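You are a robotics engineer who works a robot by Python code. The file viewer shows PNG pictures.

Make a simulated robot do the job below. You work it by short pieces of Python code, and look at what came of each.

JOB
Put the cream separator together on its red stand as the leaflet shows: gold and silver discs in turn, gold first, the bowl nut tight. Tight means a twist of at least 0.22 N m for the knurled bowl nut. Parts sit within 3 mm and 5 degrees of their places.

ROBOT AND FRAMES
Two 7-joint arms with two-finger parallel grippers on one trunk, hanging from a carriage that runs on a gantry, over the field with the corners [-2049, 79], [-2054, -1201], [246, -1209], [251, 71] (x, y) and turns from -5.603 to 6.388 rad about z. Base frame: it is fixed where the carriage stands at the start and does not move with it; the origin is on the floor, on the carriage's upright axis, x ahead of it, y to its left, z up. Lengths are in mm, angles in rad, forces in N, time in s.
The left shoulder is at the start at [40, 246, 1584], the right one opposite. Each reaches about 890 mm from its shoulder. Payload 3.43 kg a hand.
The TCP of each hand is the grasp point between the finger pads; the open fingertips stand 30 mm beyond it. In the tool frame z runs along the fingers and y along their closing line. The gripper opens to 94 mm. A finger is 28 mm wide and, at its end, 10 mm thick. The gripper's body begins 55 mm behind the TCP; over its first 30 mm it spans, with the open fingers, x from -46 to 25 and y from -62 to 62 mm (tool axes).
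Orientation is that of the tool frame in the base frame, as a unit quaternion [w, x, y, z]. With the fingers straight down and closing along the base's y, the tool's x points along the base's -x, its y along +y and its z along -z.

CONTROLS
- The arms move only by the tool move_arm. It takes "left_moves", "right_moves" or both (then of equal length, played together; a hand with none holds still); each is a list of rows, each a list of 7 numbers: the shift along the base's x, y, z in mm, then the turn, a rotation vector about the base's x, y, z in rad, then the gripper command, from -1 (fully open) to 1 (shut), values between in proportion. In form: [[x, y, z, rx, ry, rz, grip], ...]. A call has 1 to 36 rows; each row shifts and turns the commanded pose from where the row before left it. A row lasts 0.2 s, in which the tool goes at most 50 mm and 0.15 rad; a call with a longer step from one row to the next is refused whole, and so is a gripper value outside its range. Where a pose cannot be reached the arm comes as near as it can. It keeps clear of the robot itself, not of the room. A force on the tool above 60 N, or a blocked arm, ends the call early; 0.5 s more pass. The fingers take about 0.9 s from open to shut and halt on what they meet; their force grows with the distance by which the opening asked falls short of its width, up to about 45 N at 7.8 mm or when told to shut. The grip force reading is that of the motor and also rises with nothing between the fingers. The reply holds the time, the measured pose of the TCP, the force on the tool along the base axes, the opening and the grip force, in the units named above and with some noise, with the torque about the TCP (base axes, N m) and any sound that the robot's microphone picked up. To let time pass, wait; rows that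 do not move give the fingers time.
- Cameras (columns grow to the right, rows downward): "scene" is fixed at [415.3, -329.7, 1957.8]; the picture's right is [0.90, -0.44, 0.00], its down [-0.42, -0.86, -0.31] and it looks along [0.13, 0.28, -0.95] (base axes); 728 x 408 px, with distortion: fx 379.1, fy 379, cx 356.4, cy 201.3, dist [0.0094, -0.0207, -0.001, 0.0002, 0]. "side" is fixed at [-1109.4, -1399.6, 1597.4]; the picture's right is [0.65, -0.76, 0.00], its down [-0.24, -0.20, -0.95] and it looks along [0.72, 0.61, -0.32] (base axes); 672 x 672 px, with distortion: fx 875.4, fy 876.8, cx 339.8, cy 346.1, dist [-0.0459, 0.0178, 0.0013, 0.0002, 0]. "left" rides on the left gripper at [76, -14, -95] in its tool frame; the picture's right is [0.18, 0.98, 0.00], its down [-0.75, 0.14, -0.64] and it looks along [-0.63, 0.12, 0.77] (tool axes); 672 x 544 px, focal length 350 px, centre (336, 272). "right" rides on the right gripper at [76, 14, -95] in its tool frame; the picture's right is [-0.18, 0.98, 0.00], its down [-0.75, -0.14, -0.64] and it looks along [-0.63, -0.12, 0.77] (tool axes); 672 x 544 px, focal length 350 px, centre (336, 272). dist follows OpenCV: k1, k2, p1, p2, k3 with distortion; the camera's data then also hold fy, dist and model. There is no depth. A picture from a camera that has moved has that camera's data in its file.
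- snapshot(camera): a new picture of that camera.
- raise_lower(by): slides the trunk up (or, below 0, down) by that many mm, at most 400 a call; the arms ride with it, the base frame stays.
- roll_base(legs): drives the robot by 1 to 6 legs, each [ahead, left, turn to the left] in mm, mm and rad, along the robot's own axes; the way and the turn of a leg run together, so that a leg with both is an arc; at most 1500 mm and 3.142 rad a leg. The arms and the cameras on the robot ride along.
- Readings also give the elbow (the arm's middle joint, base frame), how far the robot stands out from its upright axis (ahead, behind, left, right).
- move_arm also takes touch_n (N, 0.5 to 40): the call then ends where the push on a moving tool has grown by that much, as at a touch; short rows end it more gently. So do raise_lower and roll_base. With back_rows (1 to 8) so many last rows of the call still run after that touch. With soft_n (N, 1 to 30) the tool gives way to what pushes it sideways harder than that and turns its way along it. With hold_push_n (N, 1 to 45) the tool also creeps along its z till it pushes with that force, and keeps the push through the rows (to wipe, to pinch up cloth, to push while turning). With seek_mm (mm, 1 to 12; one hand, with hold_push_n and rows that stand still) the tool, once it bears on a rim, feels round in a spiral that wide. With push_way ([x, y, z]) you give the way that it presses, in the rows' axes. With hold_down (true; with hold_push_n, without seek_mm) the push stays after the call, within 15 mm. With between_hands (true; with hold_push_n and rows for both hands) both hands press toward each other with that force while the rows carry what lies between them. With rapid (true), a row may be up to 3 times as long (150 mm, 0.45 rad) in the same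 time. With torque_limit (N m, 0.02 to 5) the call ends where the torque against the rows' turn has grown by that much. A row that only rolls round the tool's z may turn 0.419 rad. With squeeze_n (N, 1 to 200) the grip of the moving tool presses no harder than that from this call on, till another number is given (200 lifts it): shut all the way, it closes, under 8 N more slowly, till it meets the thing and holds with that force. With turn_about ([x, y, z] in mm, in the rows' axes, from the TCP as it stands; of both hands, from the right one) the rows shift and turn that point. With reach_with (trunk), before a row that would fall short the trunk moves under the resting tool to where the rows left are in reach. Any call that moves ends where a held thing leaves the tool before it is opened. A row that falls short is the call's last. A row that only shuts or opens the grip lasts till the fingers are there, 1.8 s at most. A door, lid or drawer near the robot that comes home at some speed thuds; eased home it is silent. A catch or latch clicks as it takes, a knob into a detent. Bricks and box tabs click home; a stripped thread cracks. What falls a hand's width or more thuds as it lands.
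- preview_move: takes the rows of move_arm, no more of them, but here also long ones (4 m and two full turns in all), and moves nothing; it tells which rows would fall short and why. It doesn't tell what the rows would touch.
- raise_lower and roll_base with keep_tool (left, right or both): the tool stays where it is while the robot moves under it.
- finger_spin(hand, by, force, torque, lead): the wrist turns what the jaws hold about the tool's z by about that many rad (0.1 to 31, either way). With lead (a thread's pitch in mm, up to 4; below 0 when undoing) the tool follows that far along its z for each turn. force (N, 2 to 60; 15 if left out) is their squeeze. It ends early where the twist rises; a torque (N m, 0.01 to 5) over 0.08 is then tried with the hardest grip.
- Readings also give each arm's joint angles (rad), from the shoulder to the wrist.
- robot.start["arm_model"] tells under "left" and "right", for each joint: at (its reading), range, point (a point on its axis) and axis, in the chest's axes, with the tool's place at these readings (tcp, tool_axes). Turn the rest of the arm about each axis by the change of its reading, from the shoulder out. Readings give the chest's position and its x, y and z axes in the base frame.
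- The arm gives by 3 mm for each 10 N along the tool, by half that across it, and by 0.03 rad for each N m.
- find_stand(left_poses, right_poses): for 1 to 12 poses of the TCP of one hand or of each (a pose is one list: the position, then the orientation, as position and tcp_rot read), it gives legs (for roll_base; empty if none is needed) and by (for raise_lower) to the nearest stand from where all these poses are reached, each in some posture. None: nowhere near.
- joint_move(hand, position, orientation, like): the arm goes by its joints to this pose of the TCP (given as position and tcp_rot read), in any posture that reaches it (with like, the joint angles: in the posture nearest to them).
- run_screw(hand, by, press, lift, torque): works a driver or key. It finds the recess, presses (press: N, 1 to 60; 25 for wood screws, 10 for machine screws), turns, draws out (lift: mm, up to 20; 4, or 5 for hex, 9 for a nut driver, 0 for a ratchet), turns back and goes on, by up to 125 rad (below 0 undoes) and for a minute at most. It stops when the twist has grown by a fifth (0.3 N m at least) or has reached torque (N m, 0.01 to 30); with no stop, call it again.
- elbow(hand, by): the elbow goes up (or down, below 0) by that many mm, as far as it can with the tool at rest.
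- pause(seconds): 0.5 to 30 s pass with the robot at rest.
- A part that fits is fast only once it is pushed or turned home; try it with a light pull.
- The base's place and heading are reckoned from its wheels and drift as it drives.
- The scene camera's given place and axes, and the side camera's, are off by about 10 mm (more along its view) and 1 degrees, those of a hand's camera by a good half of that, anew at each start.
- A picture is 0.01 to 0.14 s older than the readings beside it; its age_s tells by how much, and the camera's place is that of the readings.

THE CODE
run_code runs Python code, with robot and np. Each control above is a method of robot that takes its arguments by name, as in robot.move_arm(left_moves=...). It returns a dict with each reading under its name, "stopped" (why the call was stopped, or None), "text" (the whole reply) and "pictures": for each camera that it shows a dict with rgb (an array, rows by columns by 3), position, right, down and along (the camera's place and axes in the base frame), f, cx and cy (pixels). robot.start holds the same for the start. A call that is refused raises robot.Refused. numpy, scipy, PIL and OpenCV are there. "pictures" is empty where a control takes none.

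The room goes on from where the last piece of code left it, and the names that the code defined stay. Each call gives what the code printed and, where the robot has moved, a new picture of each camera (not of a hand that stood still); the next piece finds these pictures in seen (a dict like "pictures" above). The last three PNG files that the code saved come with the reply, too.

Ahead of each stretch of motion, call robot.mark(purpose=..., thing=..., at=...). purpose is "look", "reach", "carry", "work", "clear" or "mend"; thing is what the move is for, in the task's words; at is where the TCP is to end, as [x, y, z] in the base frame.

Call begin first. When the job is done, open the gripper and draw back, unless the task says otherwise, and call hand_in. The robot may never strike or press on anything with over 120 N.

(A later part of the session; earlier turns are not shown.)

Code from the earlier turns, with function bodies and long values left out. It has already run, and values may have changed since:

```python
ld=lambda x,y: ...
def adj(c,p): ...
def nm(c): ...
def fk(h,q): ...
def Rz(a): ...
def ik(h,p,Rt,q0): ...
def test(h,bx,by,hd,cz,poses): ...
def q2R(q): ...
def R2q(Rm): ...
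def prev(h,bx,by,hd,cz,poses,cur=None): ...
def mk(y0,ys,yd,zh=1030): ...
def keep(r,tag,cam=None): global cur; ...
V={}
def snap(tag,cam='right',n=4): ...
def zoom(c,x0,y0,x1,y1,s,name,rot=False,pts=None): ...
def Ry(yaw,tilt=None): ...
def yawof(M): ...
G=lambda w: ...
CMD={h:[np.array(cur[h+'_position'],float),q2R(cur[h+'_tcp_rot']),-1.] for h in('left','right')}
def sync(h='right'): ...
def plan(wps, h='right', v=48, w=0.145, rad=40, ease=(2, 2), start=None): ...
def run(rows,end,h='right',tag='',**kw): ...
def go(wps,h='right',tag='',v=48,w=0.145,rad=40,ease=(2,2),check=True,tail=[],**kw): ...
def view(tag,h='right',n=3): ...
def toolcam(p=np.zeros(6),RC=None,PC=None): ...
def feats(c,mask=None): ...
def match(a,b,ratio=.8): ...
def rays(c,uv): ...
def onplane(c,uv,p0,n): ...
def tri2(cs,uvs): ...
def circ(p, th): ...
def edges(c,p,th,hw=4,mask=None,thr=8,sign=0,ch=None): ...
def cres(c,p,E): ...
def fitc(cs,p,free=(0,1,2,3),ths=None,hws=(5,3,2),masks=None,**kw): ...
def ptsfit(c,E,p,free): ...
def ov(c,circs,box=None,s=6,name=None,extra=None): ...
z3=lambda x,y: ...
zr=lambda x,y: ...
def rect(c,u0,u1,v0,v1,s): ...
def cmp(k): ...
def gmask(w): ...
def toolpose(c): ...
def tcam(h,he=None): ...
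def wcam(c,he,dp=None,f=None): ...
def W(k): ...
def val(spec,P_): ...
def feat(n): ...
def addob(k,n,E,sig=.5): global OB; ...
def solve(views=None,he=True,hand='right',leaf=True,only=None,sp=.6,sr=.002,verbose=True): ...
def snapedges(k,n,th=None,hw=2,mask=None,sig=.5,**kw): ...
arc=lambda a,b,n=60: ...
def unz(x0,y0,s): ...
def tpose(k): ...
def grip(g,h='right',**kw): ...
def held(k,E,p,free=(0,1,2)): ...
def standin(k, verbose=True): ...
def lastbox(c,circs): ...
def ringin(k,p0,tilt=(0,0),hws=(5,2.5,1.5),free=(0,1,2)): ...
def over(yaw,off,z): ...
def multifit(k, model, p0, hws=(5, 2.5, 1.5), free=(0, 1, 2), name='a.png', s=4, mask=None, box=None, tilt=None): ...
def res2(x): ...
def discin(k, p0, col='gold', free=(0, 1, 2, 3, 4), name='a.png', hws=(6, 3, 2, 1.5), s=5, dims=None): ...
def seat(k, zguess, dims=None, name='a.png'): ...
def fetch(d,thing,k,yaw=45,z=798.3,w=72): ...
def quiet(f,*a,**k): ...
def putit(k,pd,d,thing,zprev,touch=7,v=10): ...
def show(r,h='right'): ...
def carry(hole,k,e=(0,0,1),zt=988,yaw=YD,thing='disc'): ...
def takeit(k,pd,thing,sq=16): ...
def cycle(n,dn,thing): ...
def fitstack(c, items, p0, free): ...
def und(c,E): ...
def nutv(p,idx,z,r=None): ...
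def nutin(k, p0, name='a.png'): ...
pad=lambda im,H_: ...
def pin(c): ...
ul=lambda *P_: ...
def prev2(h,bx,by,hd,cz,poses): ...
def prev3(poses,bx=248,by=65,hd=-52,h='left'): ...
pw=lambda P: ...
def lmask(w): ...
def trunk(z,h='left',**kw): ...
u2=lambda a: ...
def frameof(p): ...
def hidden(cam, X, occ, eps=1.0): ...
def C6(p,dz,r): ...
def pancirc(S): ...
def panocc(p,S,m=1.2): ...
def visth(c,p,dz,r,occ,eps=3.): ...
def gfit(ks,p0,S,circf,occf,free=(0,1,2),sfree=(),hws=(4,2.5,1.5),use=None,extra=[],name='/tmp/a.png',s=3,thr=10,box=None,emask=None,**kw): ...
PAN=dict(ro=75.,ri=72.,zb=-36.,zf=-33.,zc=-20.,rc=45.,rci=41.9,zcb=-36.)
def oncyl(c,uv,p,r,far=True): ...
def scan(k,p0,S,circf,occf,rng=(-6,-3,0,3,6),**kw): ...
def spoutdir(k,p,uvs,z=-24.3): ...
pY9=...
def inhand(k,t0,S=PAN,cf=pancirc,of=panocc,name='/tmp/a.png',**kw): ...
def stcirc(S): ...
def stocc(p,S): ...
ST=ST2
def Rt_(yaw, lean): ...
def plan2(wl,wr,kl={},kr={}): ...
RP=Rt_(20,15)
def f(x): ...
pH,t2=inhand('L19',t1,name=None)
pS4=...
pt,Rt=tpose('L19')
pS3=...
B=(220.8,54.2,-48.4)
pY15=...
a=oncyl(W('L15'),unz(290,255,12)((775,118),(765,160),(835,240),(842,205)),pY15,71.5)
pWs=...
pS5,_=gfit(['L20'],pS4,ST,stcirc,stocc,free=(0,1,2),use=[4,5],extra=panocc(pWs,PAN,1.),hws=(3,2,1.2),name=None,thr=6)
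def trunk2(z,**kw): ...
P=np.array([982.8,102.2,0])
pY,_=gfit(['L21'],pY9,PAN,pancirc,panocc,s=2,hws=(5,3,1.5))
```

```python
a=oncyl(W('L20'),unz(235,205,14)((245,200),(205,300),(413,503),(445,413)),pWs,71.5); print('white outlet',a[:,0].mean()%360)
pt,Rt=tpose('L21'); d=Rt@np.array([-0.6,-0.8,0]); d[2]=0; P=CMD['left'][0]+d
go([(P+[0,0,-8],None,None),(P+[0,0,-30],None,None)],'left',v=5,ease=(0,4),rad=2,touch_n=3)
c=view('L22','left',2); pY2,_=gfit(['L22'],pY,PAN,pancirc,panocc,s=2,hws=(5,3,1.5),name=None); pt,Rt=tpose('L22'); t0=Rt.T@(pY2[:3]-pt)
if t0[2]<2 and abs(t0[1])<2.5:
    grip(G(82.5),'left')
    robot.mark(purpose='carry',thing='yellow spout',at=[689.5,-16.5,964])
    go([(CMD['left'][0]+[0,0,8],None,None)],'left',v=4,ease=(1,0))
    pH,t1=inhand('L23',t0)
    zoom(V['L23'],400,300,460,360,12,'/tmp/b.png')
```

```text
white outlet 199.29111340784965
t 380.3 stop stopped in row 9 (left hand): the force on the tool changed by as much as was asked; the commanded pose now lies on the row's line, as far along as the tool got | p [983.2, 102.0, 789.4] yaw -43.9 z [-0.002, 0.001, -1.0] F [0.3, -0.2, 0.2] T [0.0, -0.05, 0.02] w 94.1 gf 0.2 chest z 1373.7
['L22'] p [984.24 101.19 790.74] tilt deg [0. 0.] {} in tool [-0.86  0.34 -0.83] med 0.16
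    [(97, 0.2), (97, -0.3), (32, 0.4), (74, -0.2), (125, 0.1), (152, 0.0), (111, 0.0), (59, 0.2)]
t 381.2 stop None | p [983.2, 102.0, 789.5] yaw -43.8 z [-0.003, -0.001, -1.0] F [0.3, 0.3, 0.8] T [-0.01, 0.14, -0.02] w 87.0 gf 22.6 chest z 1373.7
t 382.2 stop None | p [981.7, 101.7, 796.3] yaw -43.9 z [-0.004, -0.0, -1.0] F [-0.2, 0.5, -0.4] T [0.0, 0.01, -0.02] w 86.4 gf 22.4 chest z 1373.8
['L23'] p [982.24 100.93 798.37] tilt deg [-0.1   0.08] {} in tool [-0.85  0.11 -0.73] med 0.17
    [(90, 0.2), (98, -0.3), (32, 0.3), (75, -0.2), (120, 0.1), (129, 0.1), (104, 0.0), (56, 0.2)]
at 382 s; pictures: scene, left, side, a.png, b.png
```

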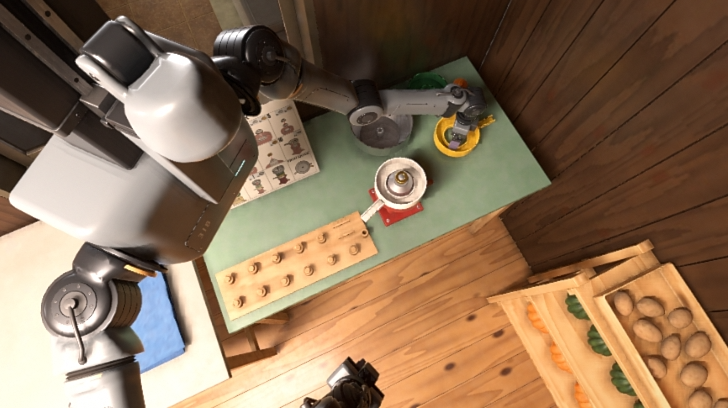

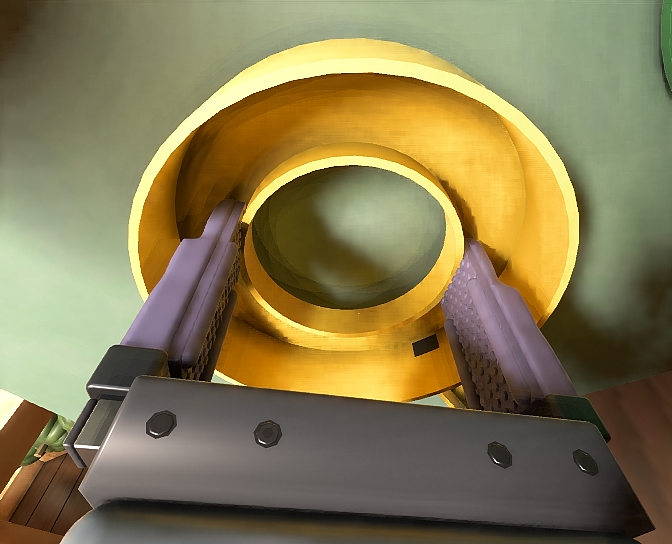

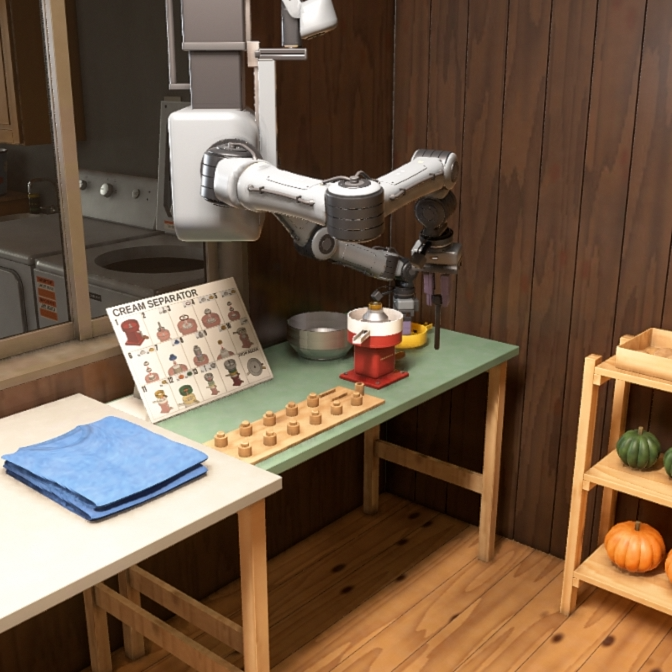

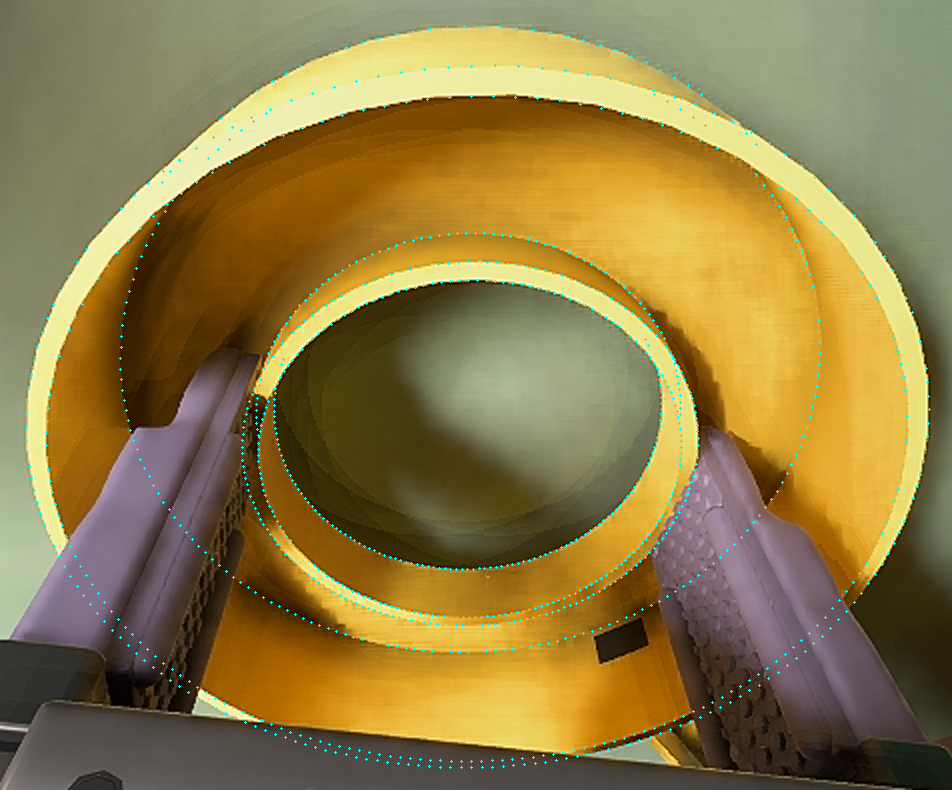

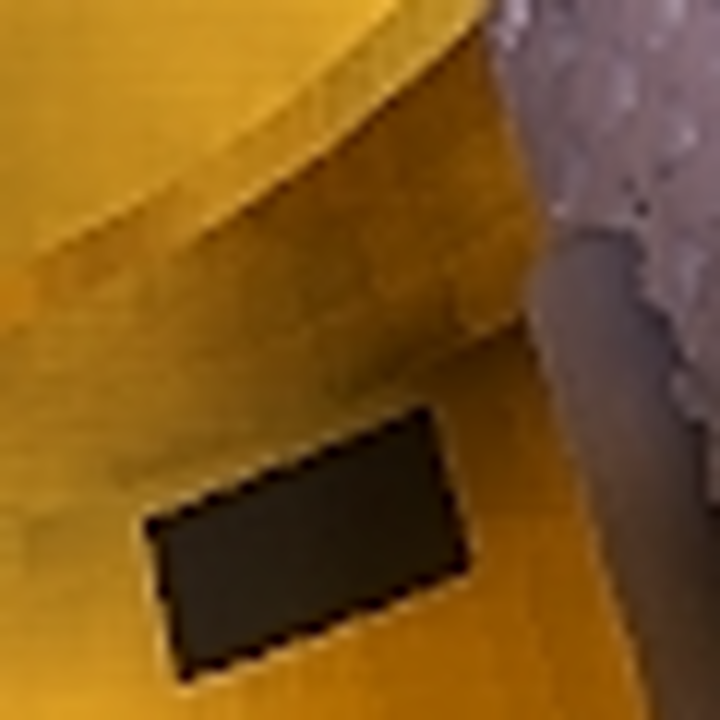

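```python
a=oncyl(W('L23'),unz(400,300,12)((142,520),(180,688),(473,572),(432,400)),pH,71.5); rel=a[:,0].mean()-yawof(tpose('L23')[1]); YY=-20.3-rel; print(a,rel,YY)
trunk2(1535,touch_n=20)
if not cur['stopped']:
    RY=Ry(YY); tg=np.array([689.8,-16.3,0])-RY@[t1[0],t1[1],0]*[1,1,0]
    go([((880,60,1020),None,None),(tg+[0,0,1019],RY,None),(tg+[0,0,1004],RY,None)],'left',v=24,w=.11,rad=[60,12],ease=(4,3))
pH,t2=inhand('L24',t1); print(cur['left_elbow'],cur['left_joint angles'])
```

```text
[[ -3.788 -30.607]
 [ -3.664 -21.396]
 [  7.342 -21.44 ]
 [  7.583 -30.64 ]] 45.82056649346734 -66.12056649346734
t 392.9 stop None | p [982.0, 102.3, 958.3] yaw -43.9 z [-0.004, 0.001, -1.0] F [0.3, -0.1, -0.8] T [0.01, 0.03, 0.02] w 86.4 gf 22.0 chest z 1534.1
   right [379.6, -417.4, 1130.2] 22.2 35.3 elbows [649.2, 163.5, 1275.8] [31.1, -458.8, 1439.6]
t 396.8 stop None | p [687.6, -14.5, 1003.3] yaw -65.7 z [0.006, -0.002, -1.0] F [-0.4, 0.0, -0.1] T [0.04, 0.02, 0.0] w 86.4 gf 22.2 chest z 1534.1
['L24'] p [ 687.89  -15.48 1004.65] tilt deg [-0.27 -0.33] {} in tool [-0.89  0.1  -0.69] med 0.18
    [(93, 0.2), (95, -0.3), (30, 0.2), (59, -0.2), (125, 0.1), (131, 0.1), (99, -0.1), (54, 0.1)]
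[398.0, 205.8, 1196.1] [-0.175, -0.059, 0.23, 1.84, -0.216, -1.653, -0.323]
at 397 s; pictures: scene, left, side, a.png
```

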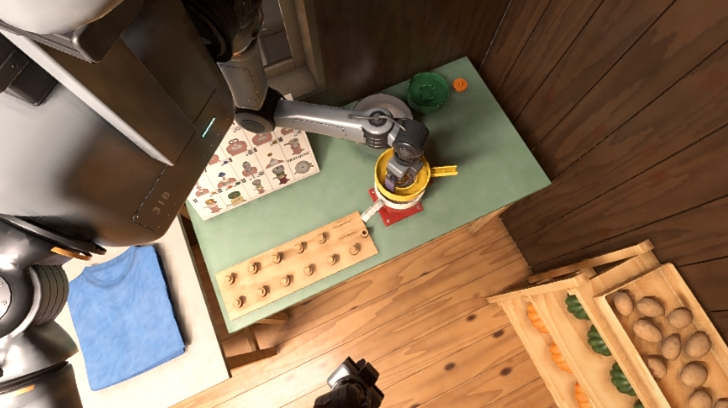

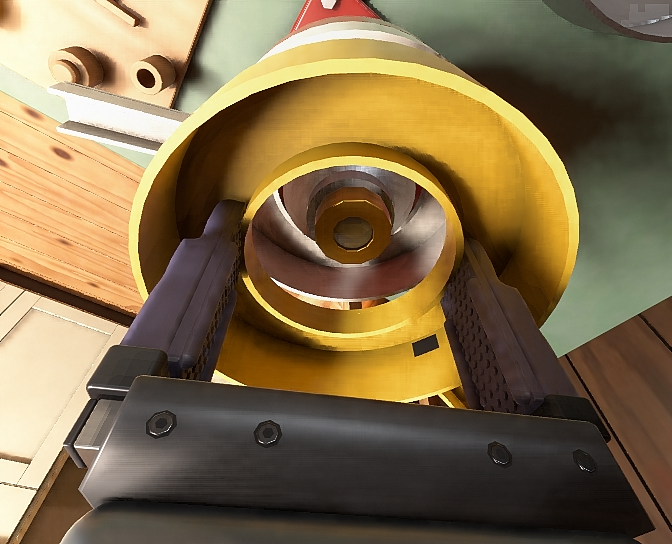

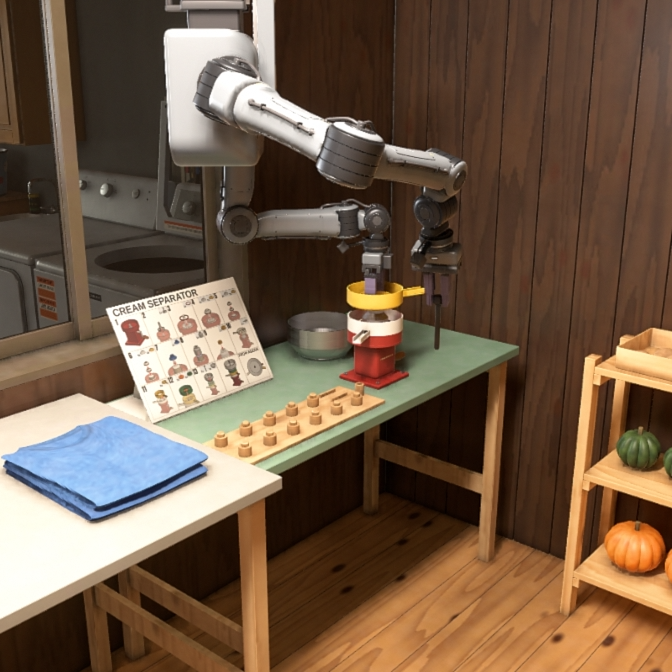

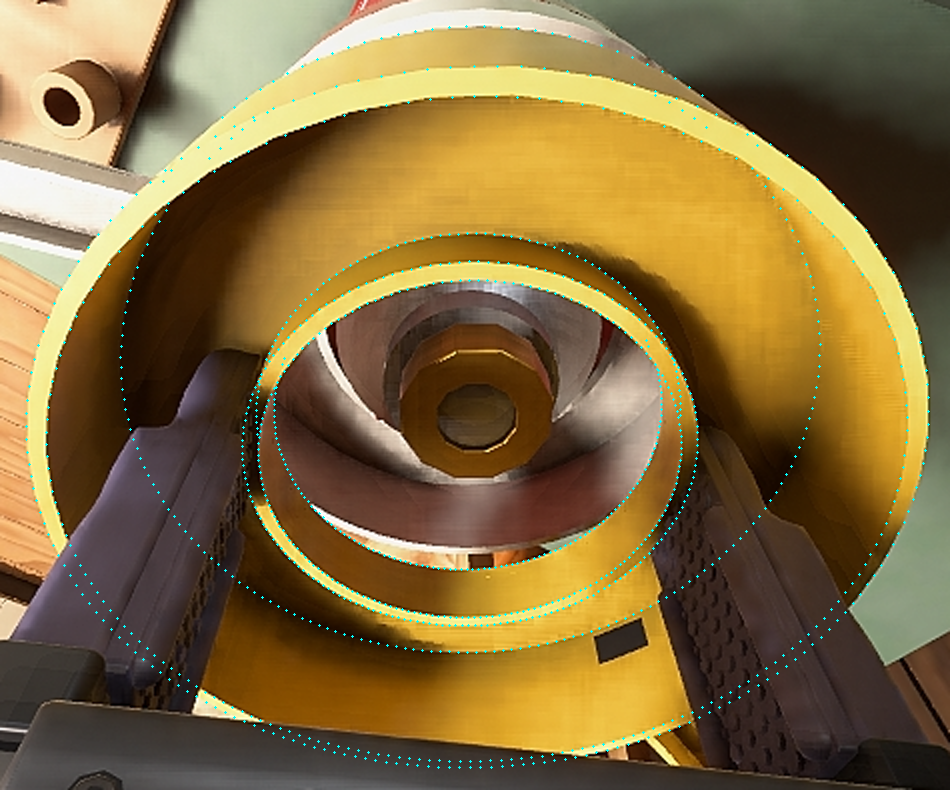

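```python
ex=panocc(pH,PAN,2.)+stocc(pS4,ST)[2:]
g=scan('L24',[689.4,-16,928.7,0,0],PAN,pancirc,panocc,rng=(-1.5,0,1.5),use=[0,1,2,3],extra=ex,thr=6)
pB,_=gfit(['L24'],g,PAN,pancirc,panocc,free=(0,1,2),use=[0,1,2,3],extra=ex,hws=(1.5,1.2),s=4,box=[230,0,480,320],thr=6)
print('below - skirt',pB[:3]-C6(pH,-42,70)[:3]); cmp('L24')
```

```text
['L24'] p [690.72 -15.63 928.63] tilt deg [0. 0.] {} in tool [-1.94  2.37 75.34] med 0.13
    [(48, 0.0), (34, 0.1), (35, 0.1), (64, -0.1)]
below - skirt [  2.588   0.056 -34.02 ]
L24 cam-pose [ 687.434  -14.717 1003.958] cmd-cam [ 1.92  -0.852  0.042] read-cam [ 0.166  0.217 -0.658] rot cmd-cam [ 1.602  4.346 -6.788] rot read-cam [ 0.008 -1.775  1.195]
at 397 s; pictures: a.png
```

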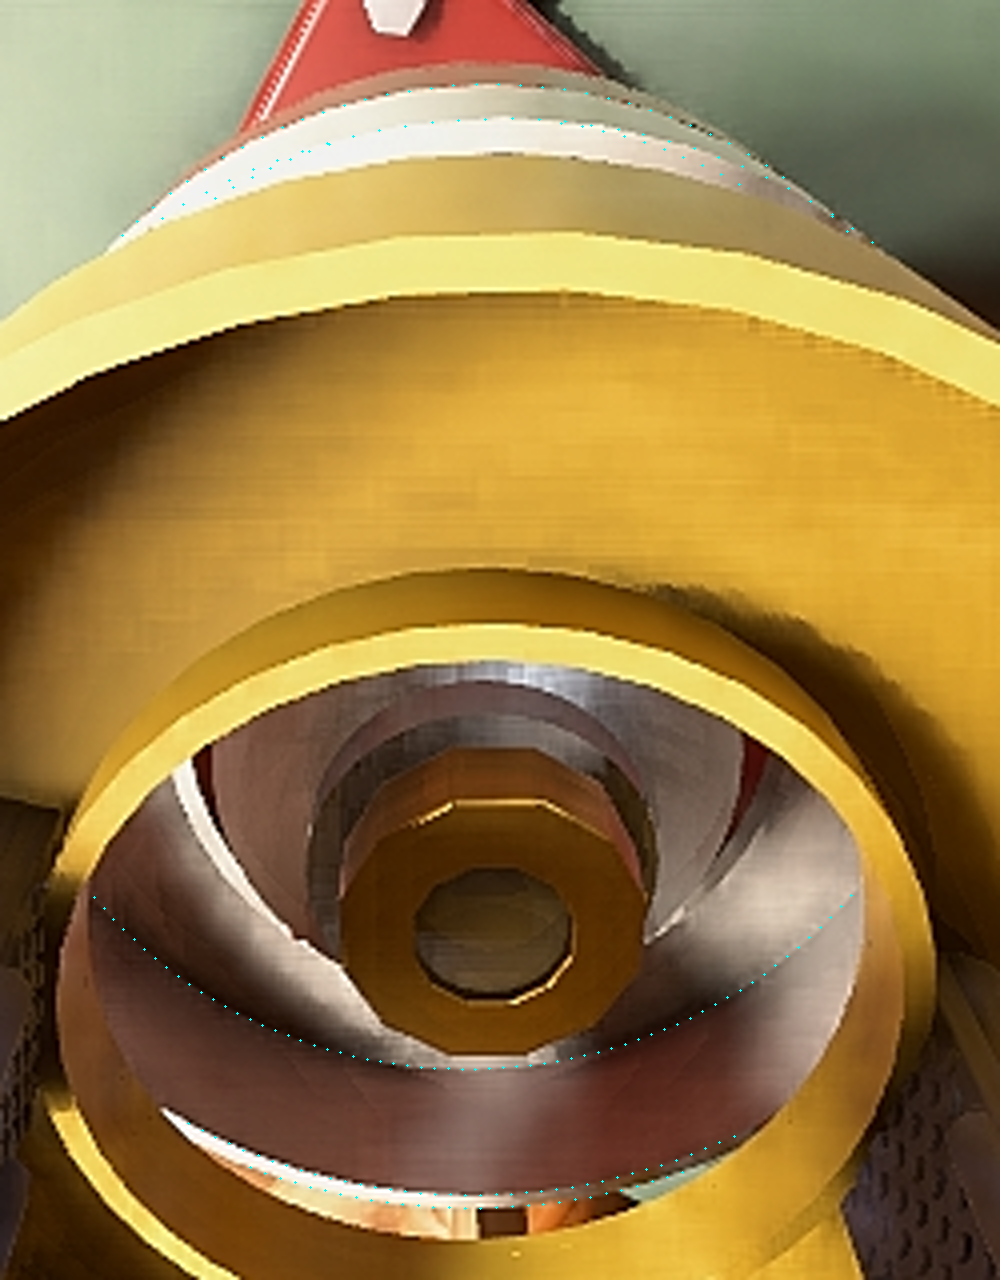

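```python
P=CMD['left'][0]+[2.0,0,0]; RY2=Ry(YY,[0.002,0.002,0])
go([(P+[0,0,-10],RY2,None),(P+[0,0,-30],None,None)],'left',v=9,ease=(1,2),rad=4)
pH,t2=inhand('L25',t1,name=None)
ex=panocc(pH,PAN,.7)+stocc(pS4,ST)[2:]
g=scan('L25',pB,PAN,pancirc,panocc,rng=(-1,0,1),use=[0,2,3,4],extra=ex,thr=6)
pB2,_=gfit(['L25'],g,PAN,pancirc,panocc,free=(0,1),use=[0,2,3,4],extra=ex,hws=(1.5,1.2),s=4,box=[230,0,480,320],thr=6)
print('below - skirt',pB2[:3]-C6(pH,-42,70)[:3])
```

```text
t 398.1 stop None | p [689.9, -15.3, 975.1] yaw -65.7 z [0.003, -0.002, -1.0] F [0.7, 0.2, -0.9] T [0.01, 0.04, -0.02] w 86.4 gf 22.1 chest z 1534.1
['L25'] p [690.34 -16.04 975.97] tilt deg [-0.25 -0.27] {} in tool [-0.89  0.11 -0.68] med 0.17
    [(92, 0.2), (96, -0.4), (28, 0.3), (60, -0.2), (125, 0.1), (134, 0.1), (84, -0.0), (54, 0.1)]
['L25'] p [691.21 -17.42 928.63] tilt deg [0. 0.] {} in tool [-2.39  0.22 46.66] med 0.17
    [(0, None), (1, 0.1), (24, -0.1), (44, 0.0)]
below - skirt [ 0.677 -1.199 -5.333]
at 398 s; pictures: scene, left, side, a.png
```

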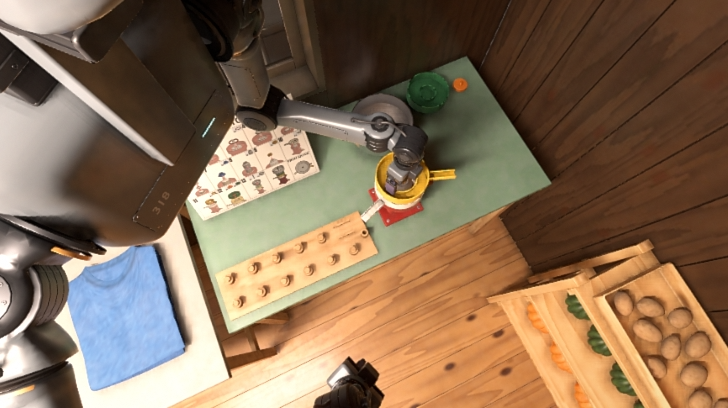

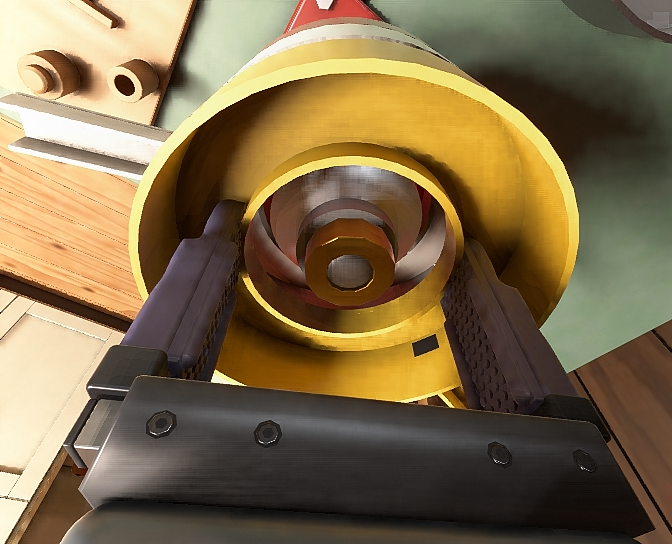

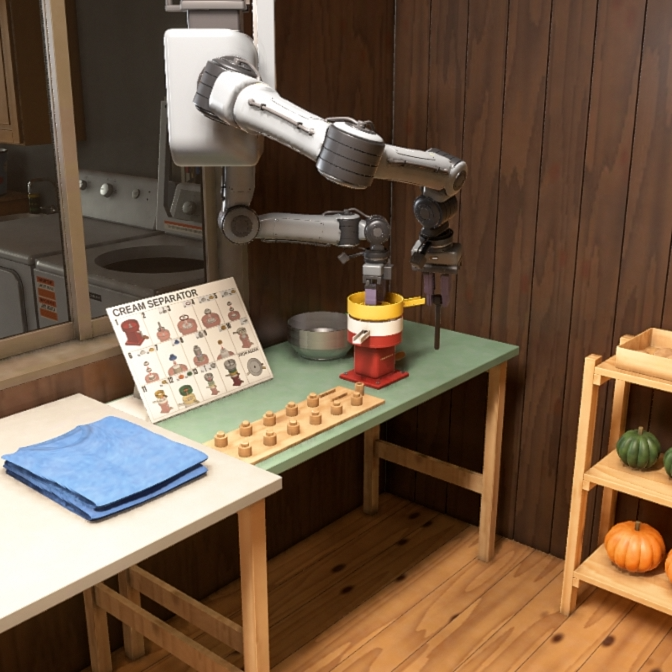

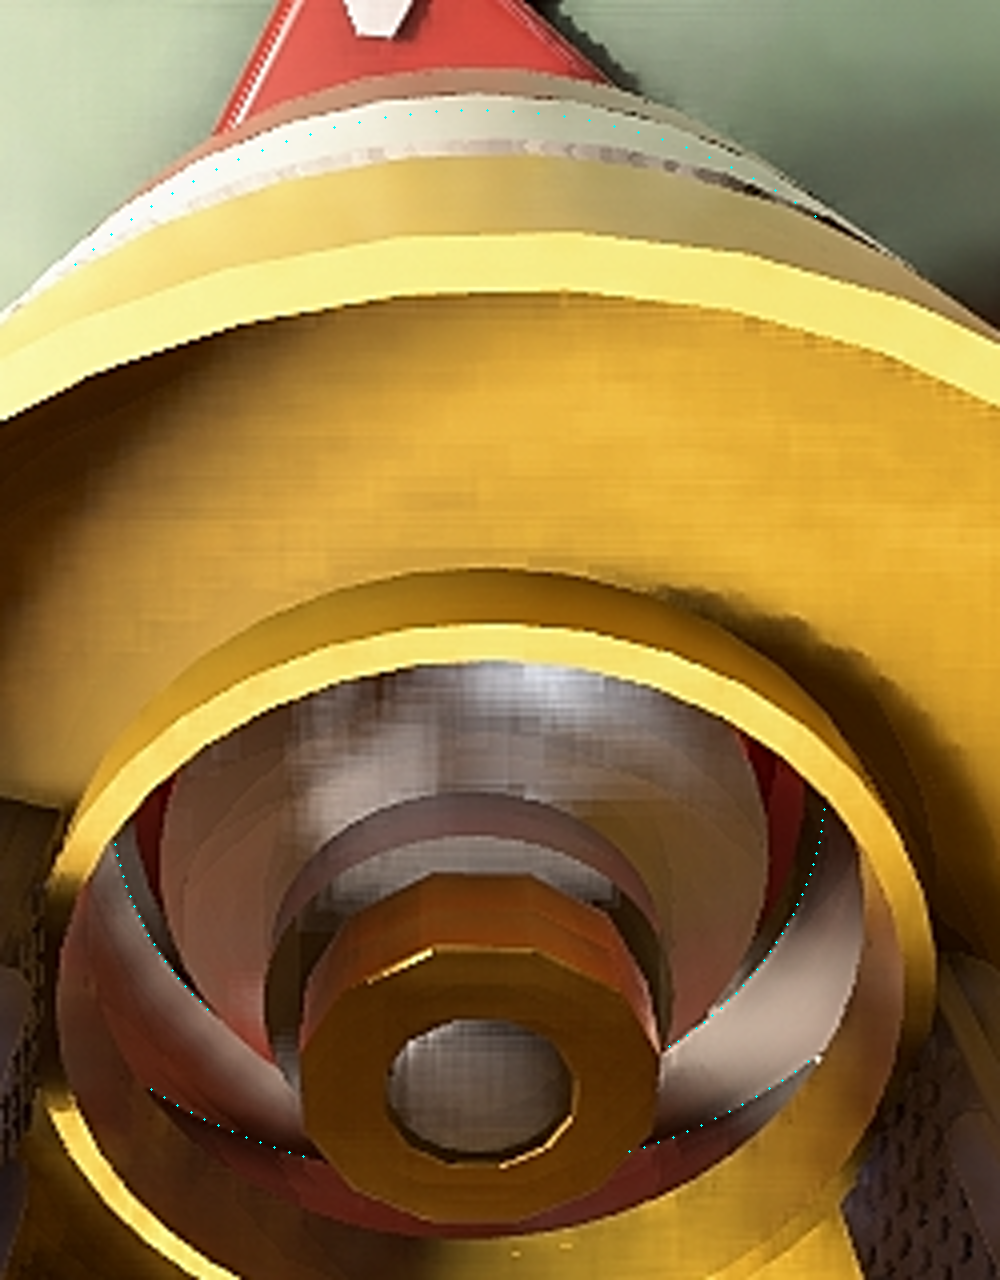

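```python
pt,Rt=tpose('L25')
pB2,_=gfit(['L25'],np.r_[pt+Rt@np.array([-0.8,0.2,45.0]),0,0],PAN,pancirc,panocc,free=(0,1,2),use=[0,2,3,4],extra=ex,hws=(2,1.5,1.2),s=4,box=[230,0,480,320],thr=6)
dd=pB2[:3]-C6(pH,-42,70)[:3]; print('below - skirt',dd)
```

```text
['L25'] p [690.4  -16.34 929.78] tilt deg [0. 0.] {} in tool [-1.07 -0.08 45.51] med 0.19
    [(23, 0.0), (32, -0.0), (27, -0.2), (44, 0.2)]
below - skirt [-0.139 -0.116 -4.187]
at 398 s; pictures: a.png
```

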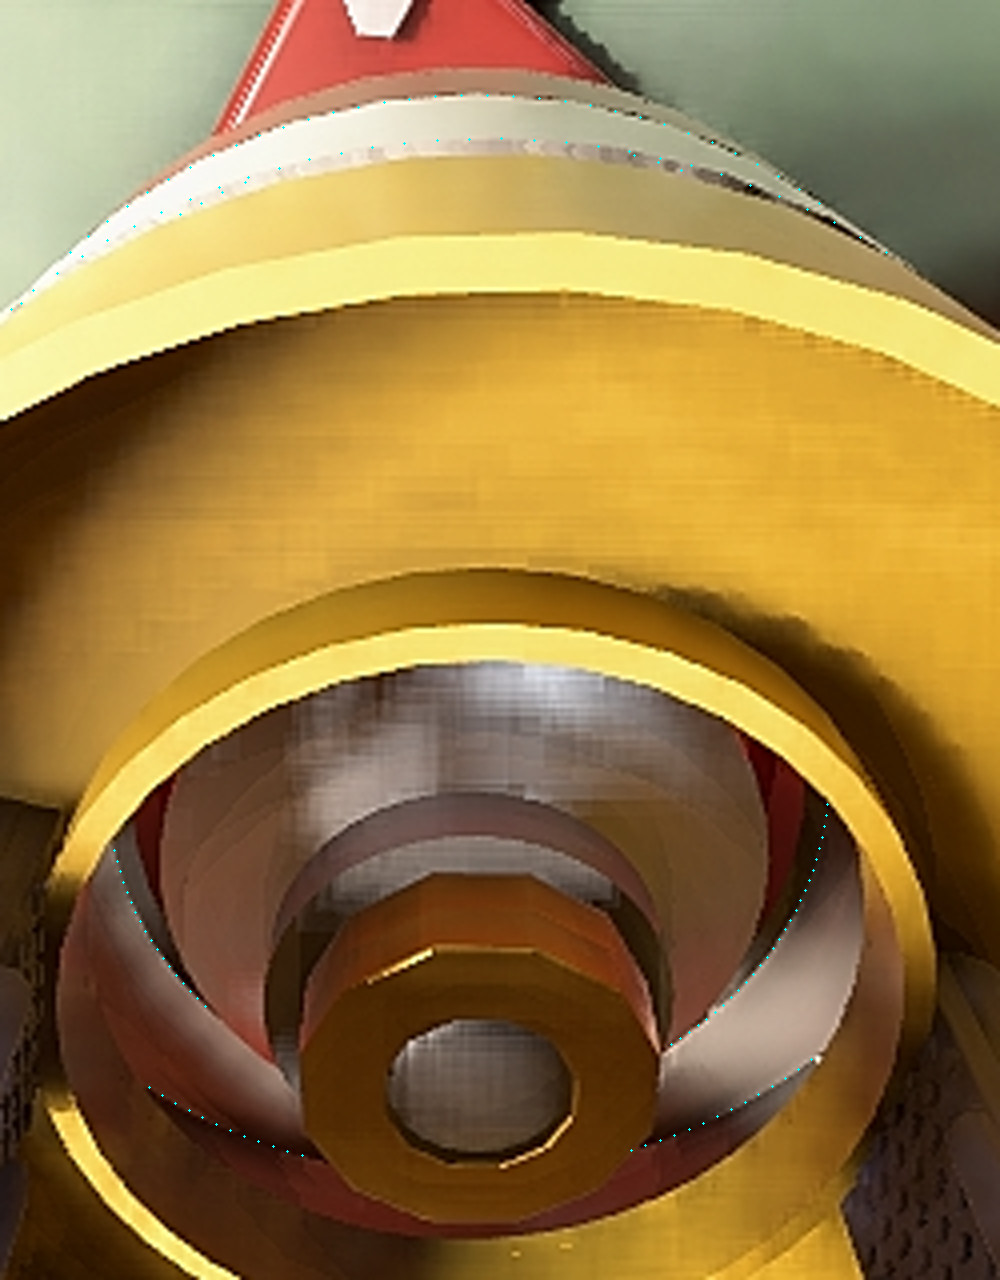

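```python
P=CMD['left'][0]+[0,0.2,0]
go([(P+[0,0,-13.5],None,None)],'left',v=2.5,ease=(0,1),touch_n=5)
pH,t2=inhand('L26',t1,name=None); pt,Rt=tpose('L26'); ex=panocc(pH,PAN,.3)+stocc(pS4,ST)[2:]
pB3,_=gfit(['L26'],np.r_[pt+Rt@np.array([-0.9,0.1,35.5]),0,0],PAN,pancirc,panocc,free=(0,1,2),use=[2,3,4],extra=ex,hws=(3,2,1.2),s=4,box=[230,0,480,340],thr=6)
print('below - held',pB3[:3]-pH[:3]); view('P6','right',2); zoom(V['P6'],470,190,640,330,7,'/tmp/b.png')
```

```text
t 399.9 stop stopped in row 6 (left hand): the force on the tool changed by as much as was asked; the commanded pose now lies on the row's line, as far along as the tool got | p [690.5, -15.1, 965.0] yaw -65.8 z [0.001, -0.003, -1.0] F [-0.2, 1.2, -0.4] T [-0.06, 0.06, -0.05] w 86.4 gf 22.4 chest z 1534.1
['L26'] p [690.78 -15.99 966.1 ] tilt deg [-0.08 -0.03] {} in tool [-0.94  0.12 -0.82] med 0.19
    [(93, 0.2), (97, -0.3), (30, 0.2), (59, -0.2), (124, 0.1), (135, 0.1), (74, -0.1), (55, 0.2)]
['L26'] p [691.02 -15.26 929.82] tilt deg [0. 0.] {} in tool [-0.3   0.61 35.46] med 0.15
    [(33, -0.0), (4, -0.4), (36, 0.0)]
below - held [  0.24    0.726 -36.278]
at 400 s; pictures: scene, left, side, a.png, b.png
```

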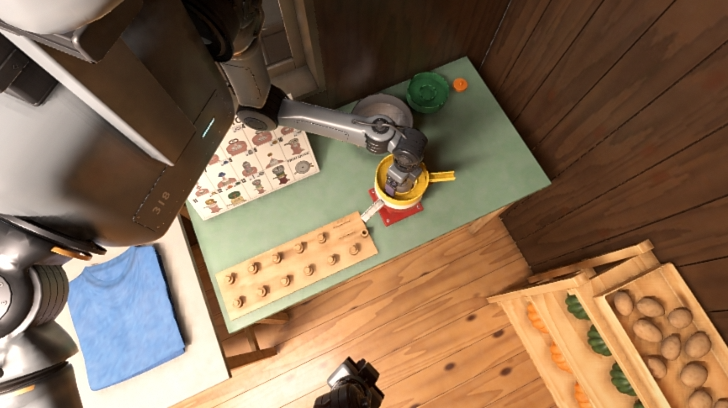

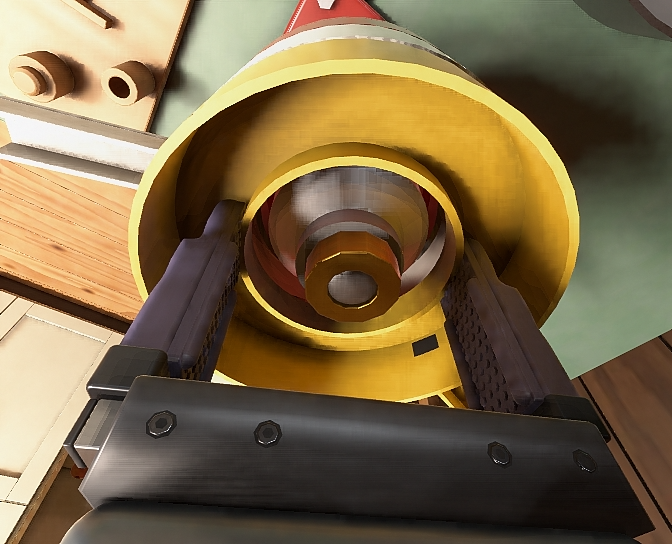

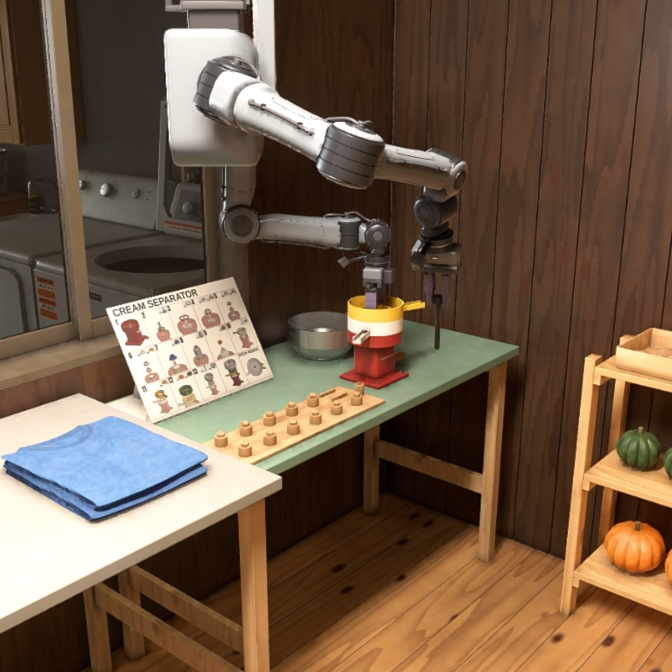

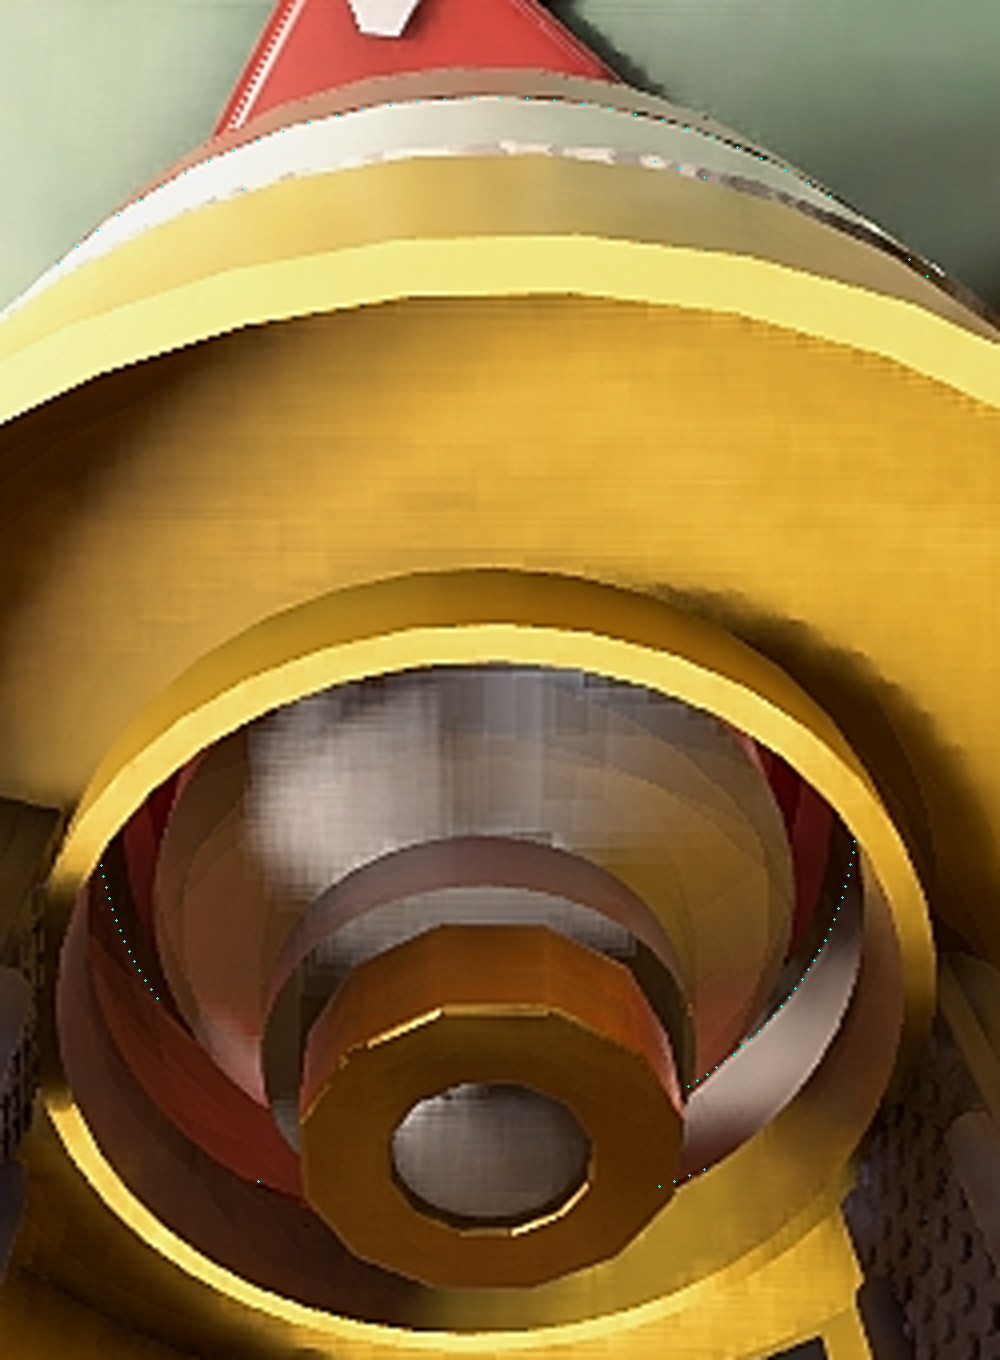

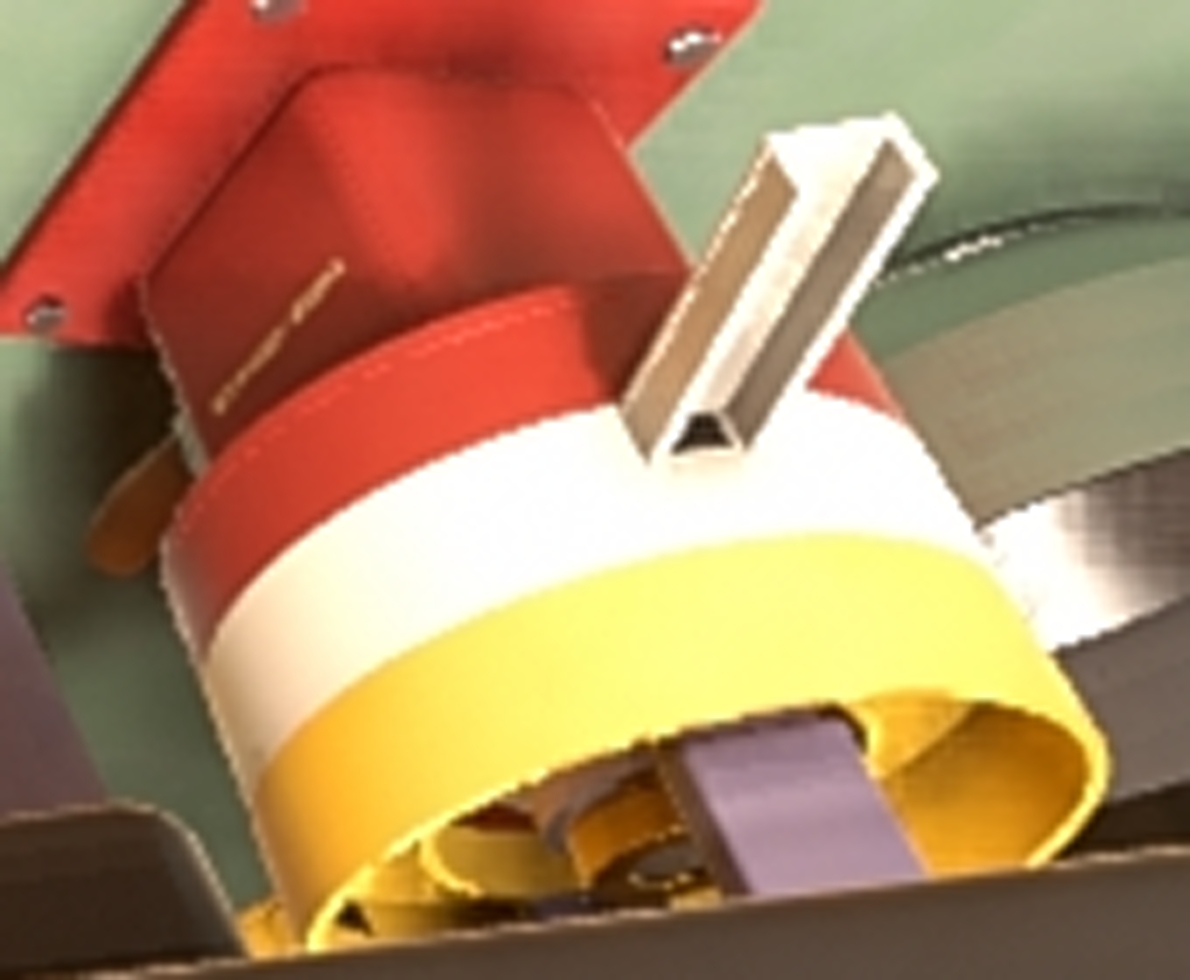

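```python
GRN=dict(ro=75.,ri=72.,zb=-36.,zf=-33.,zc=-15.,rc=31.,rci=28.,zcb=-33.)
ov(W('L9'),[(985,293,790.3,75),(985,293,754,75),(985,293,775,31)],box=[425,300,575,415],s=8,name='/tmp/a.png')
zoom(V['L8'],370,350,430,400,14,'/tmp/b.png')
sc=snap('s7','scene',8); zoom(sc,395,60,480,120,14,'/tmp/c.png')
```

```text
at 400 s; pictures: a.png, b.png, c.png
```

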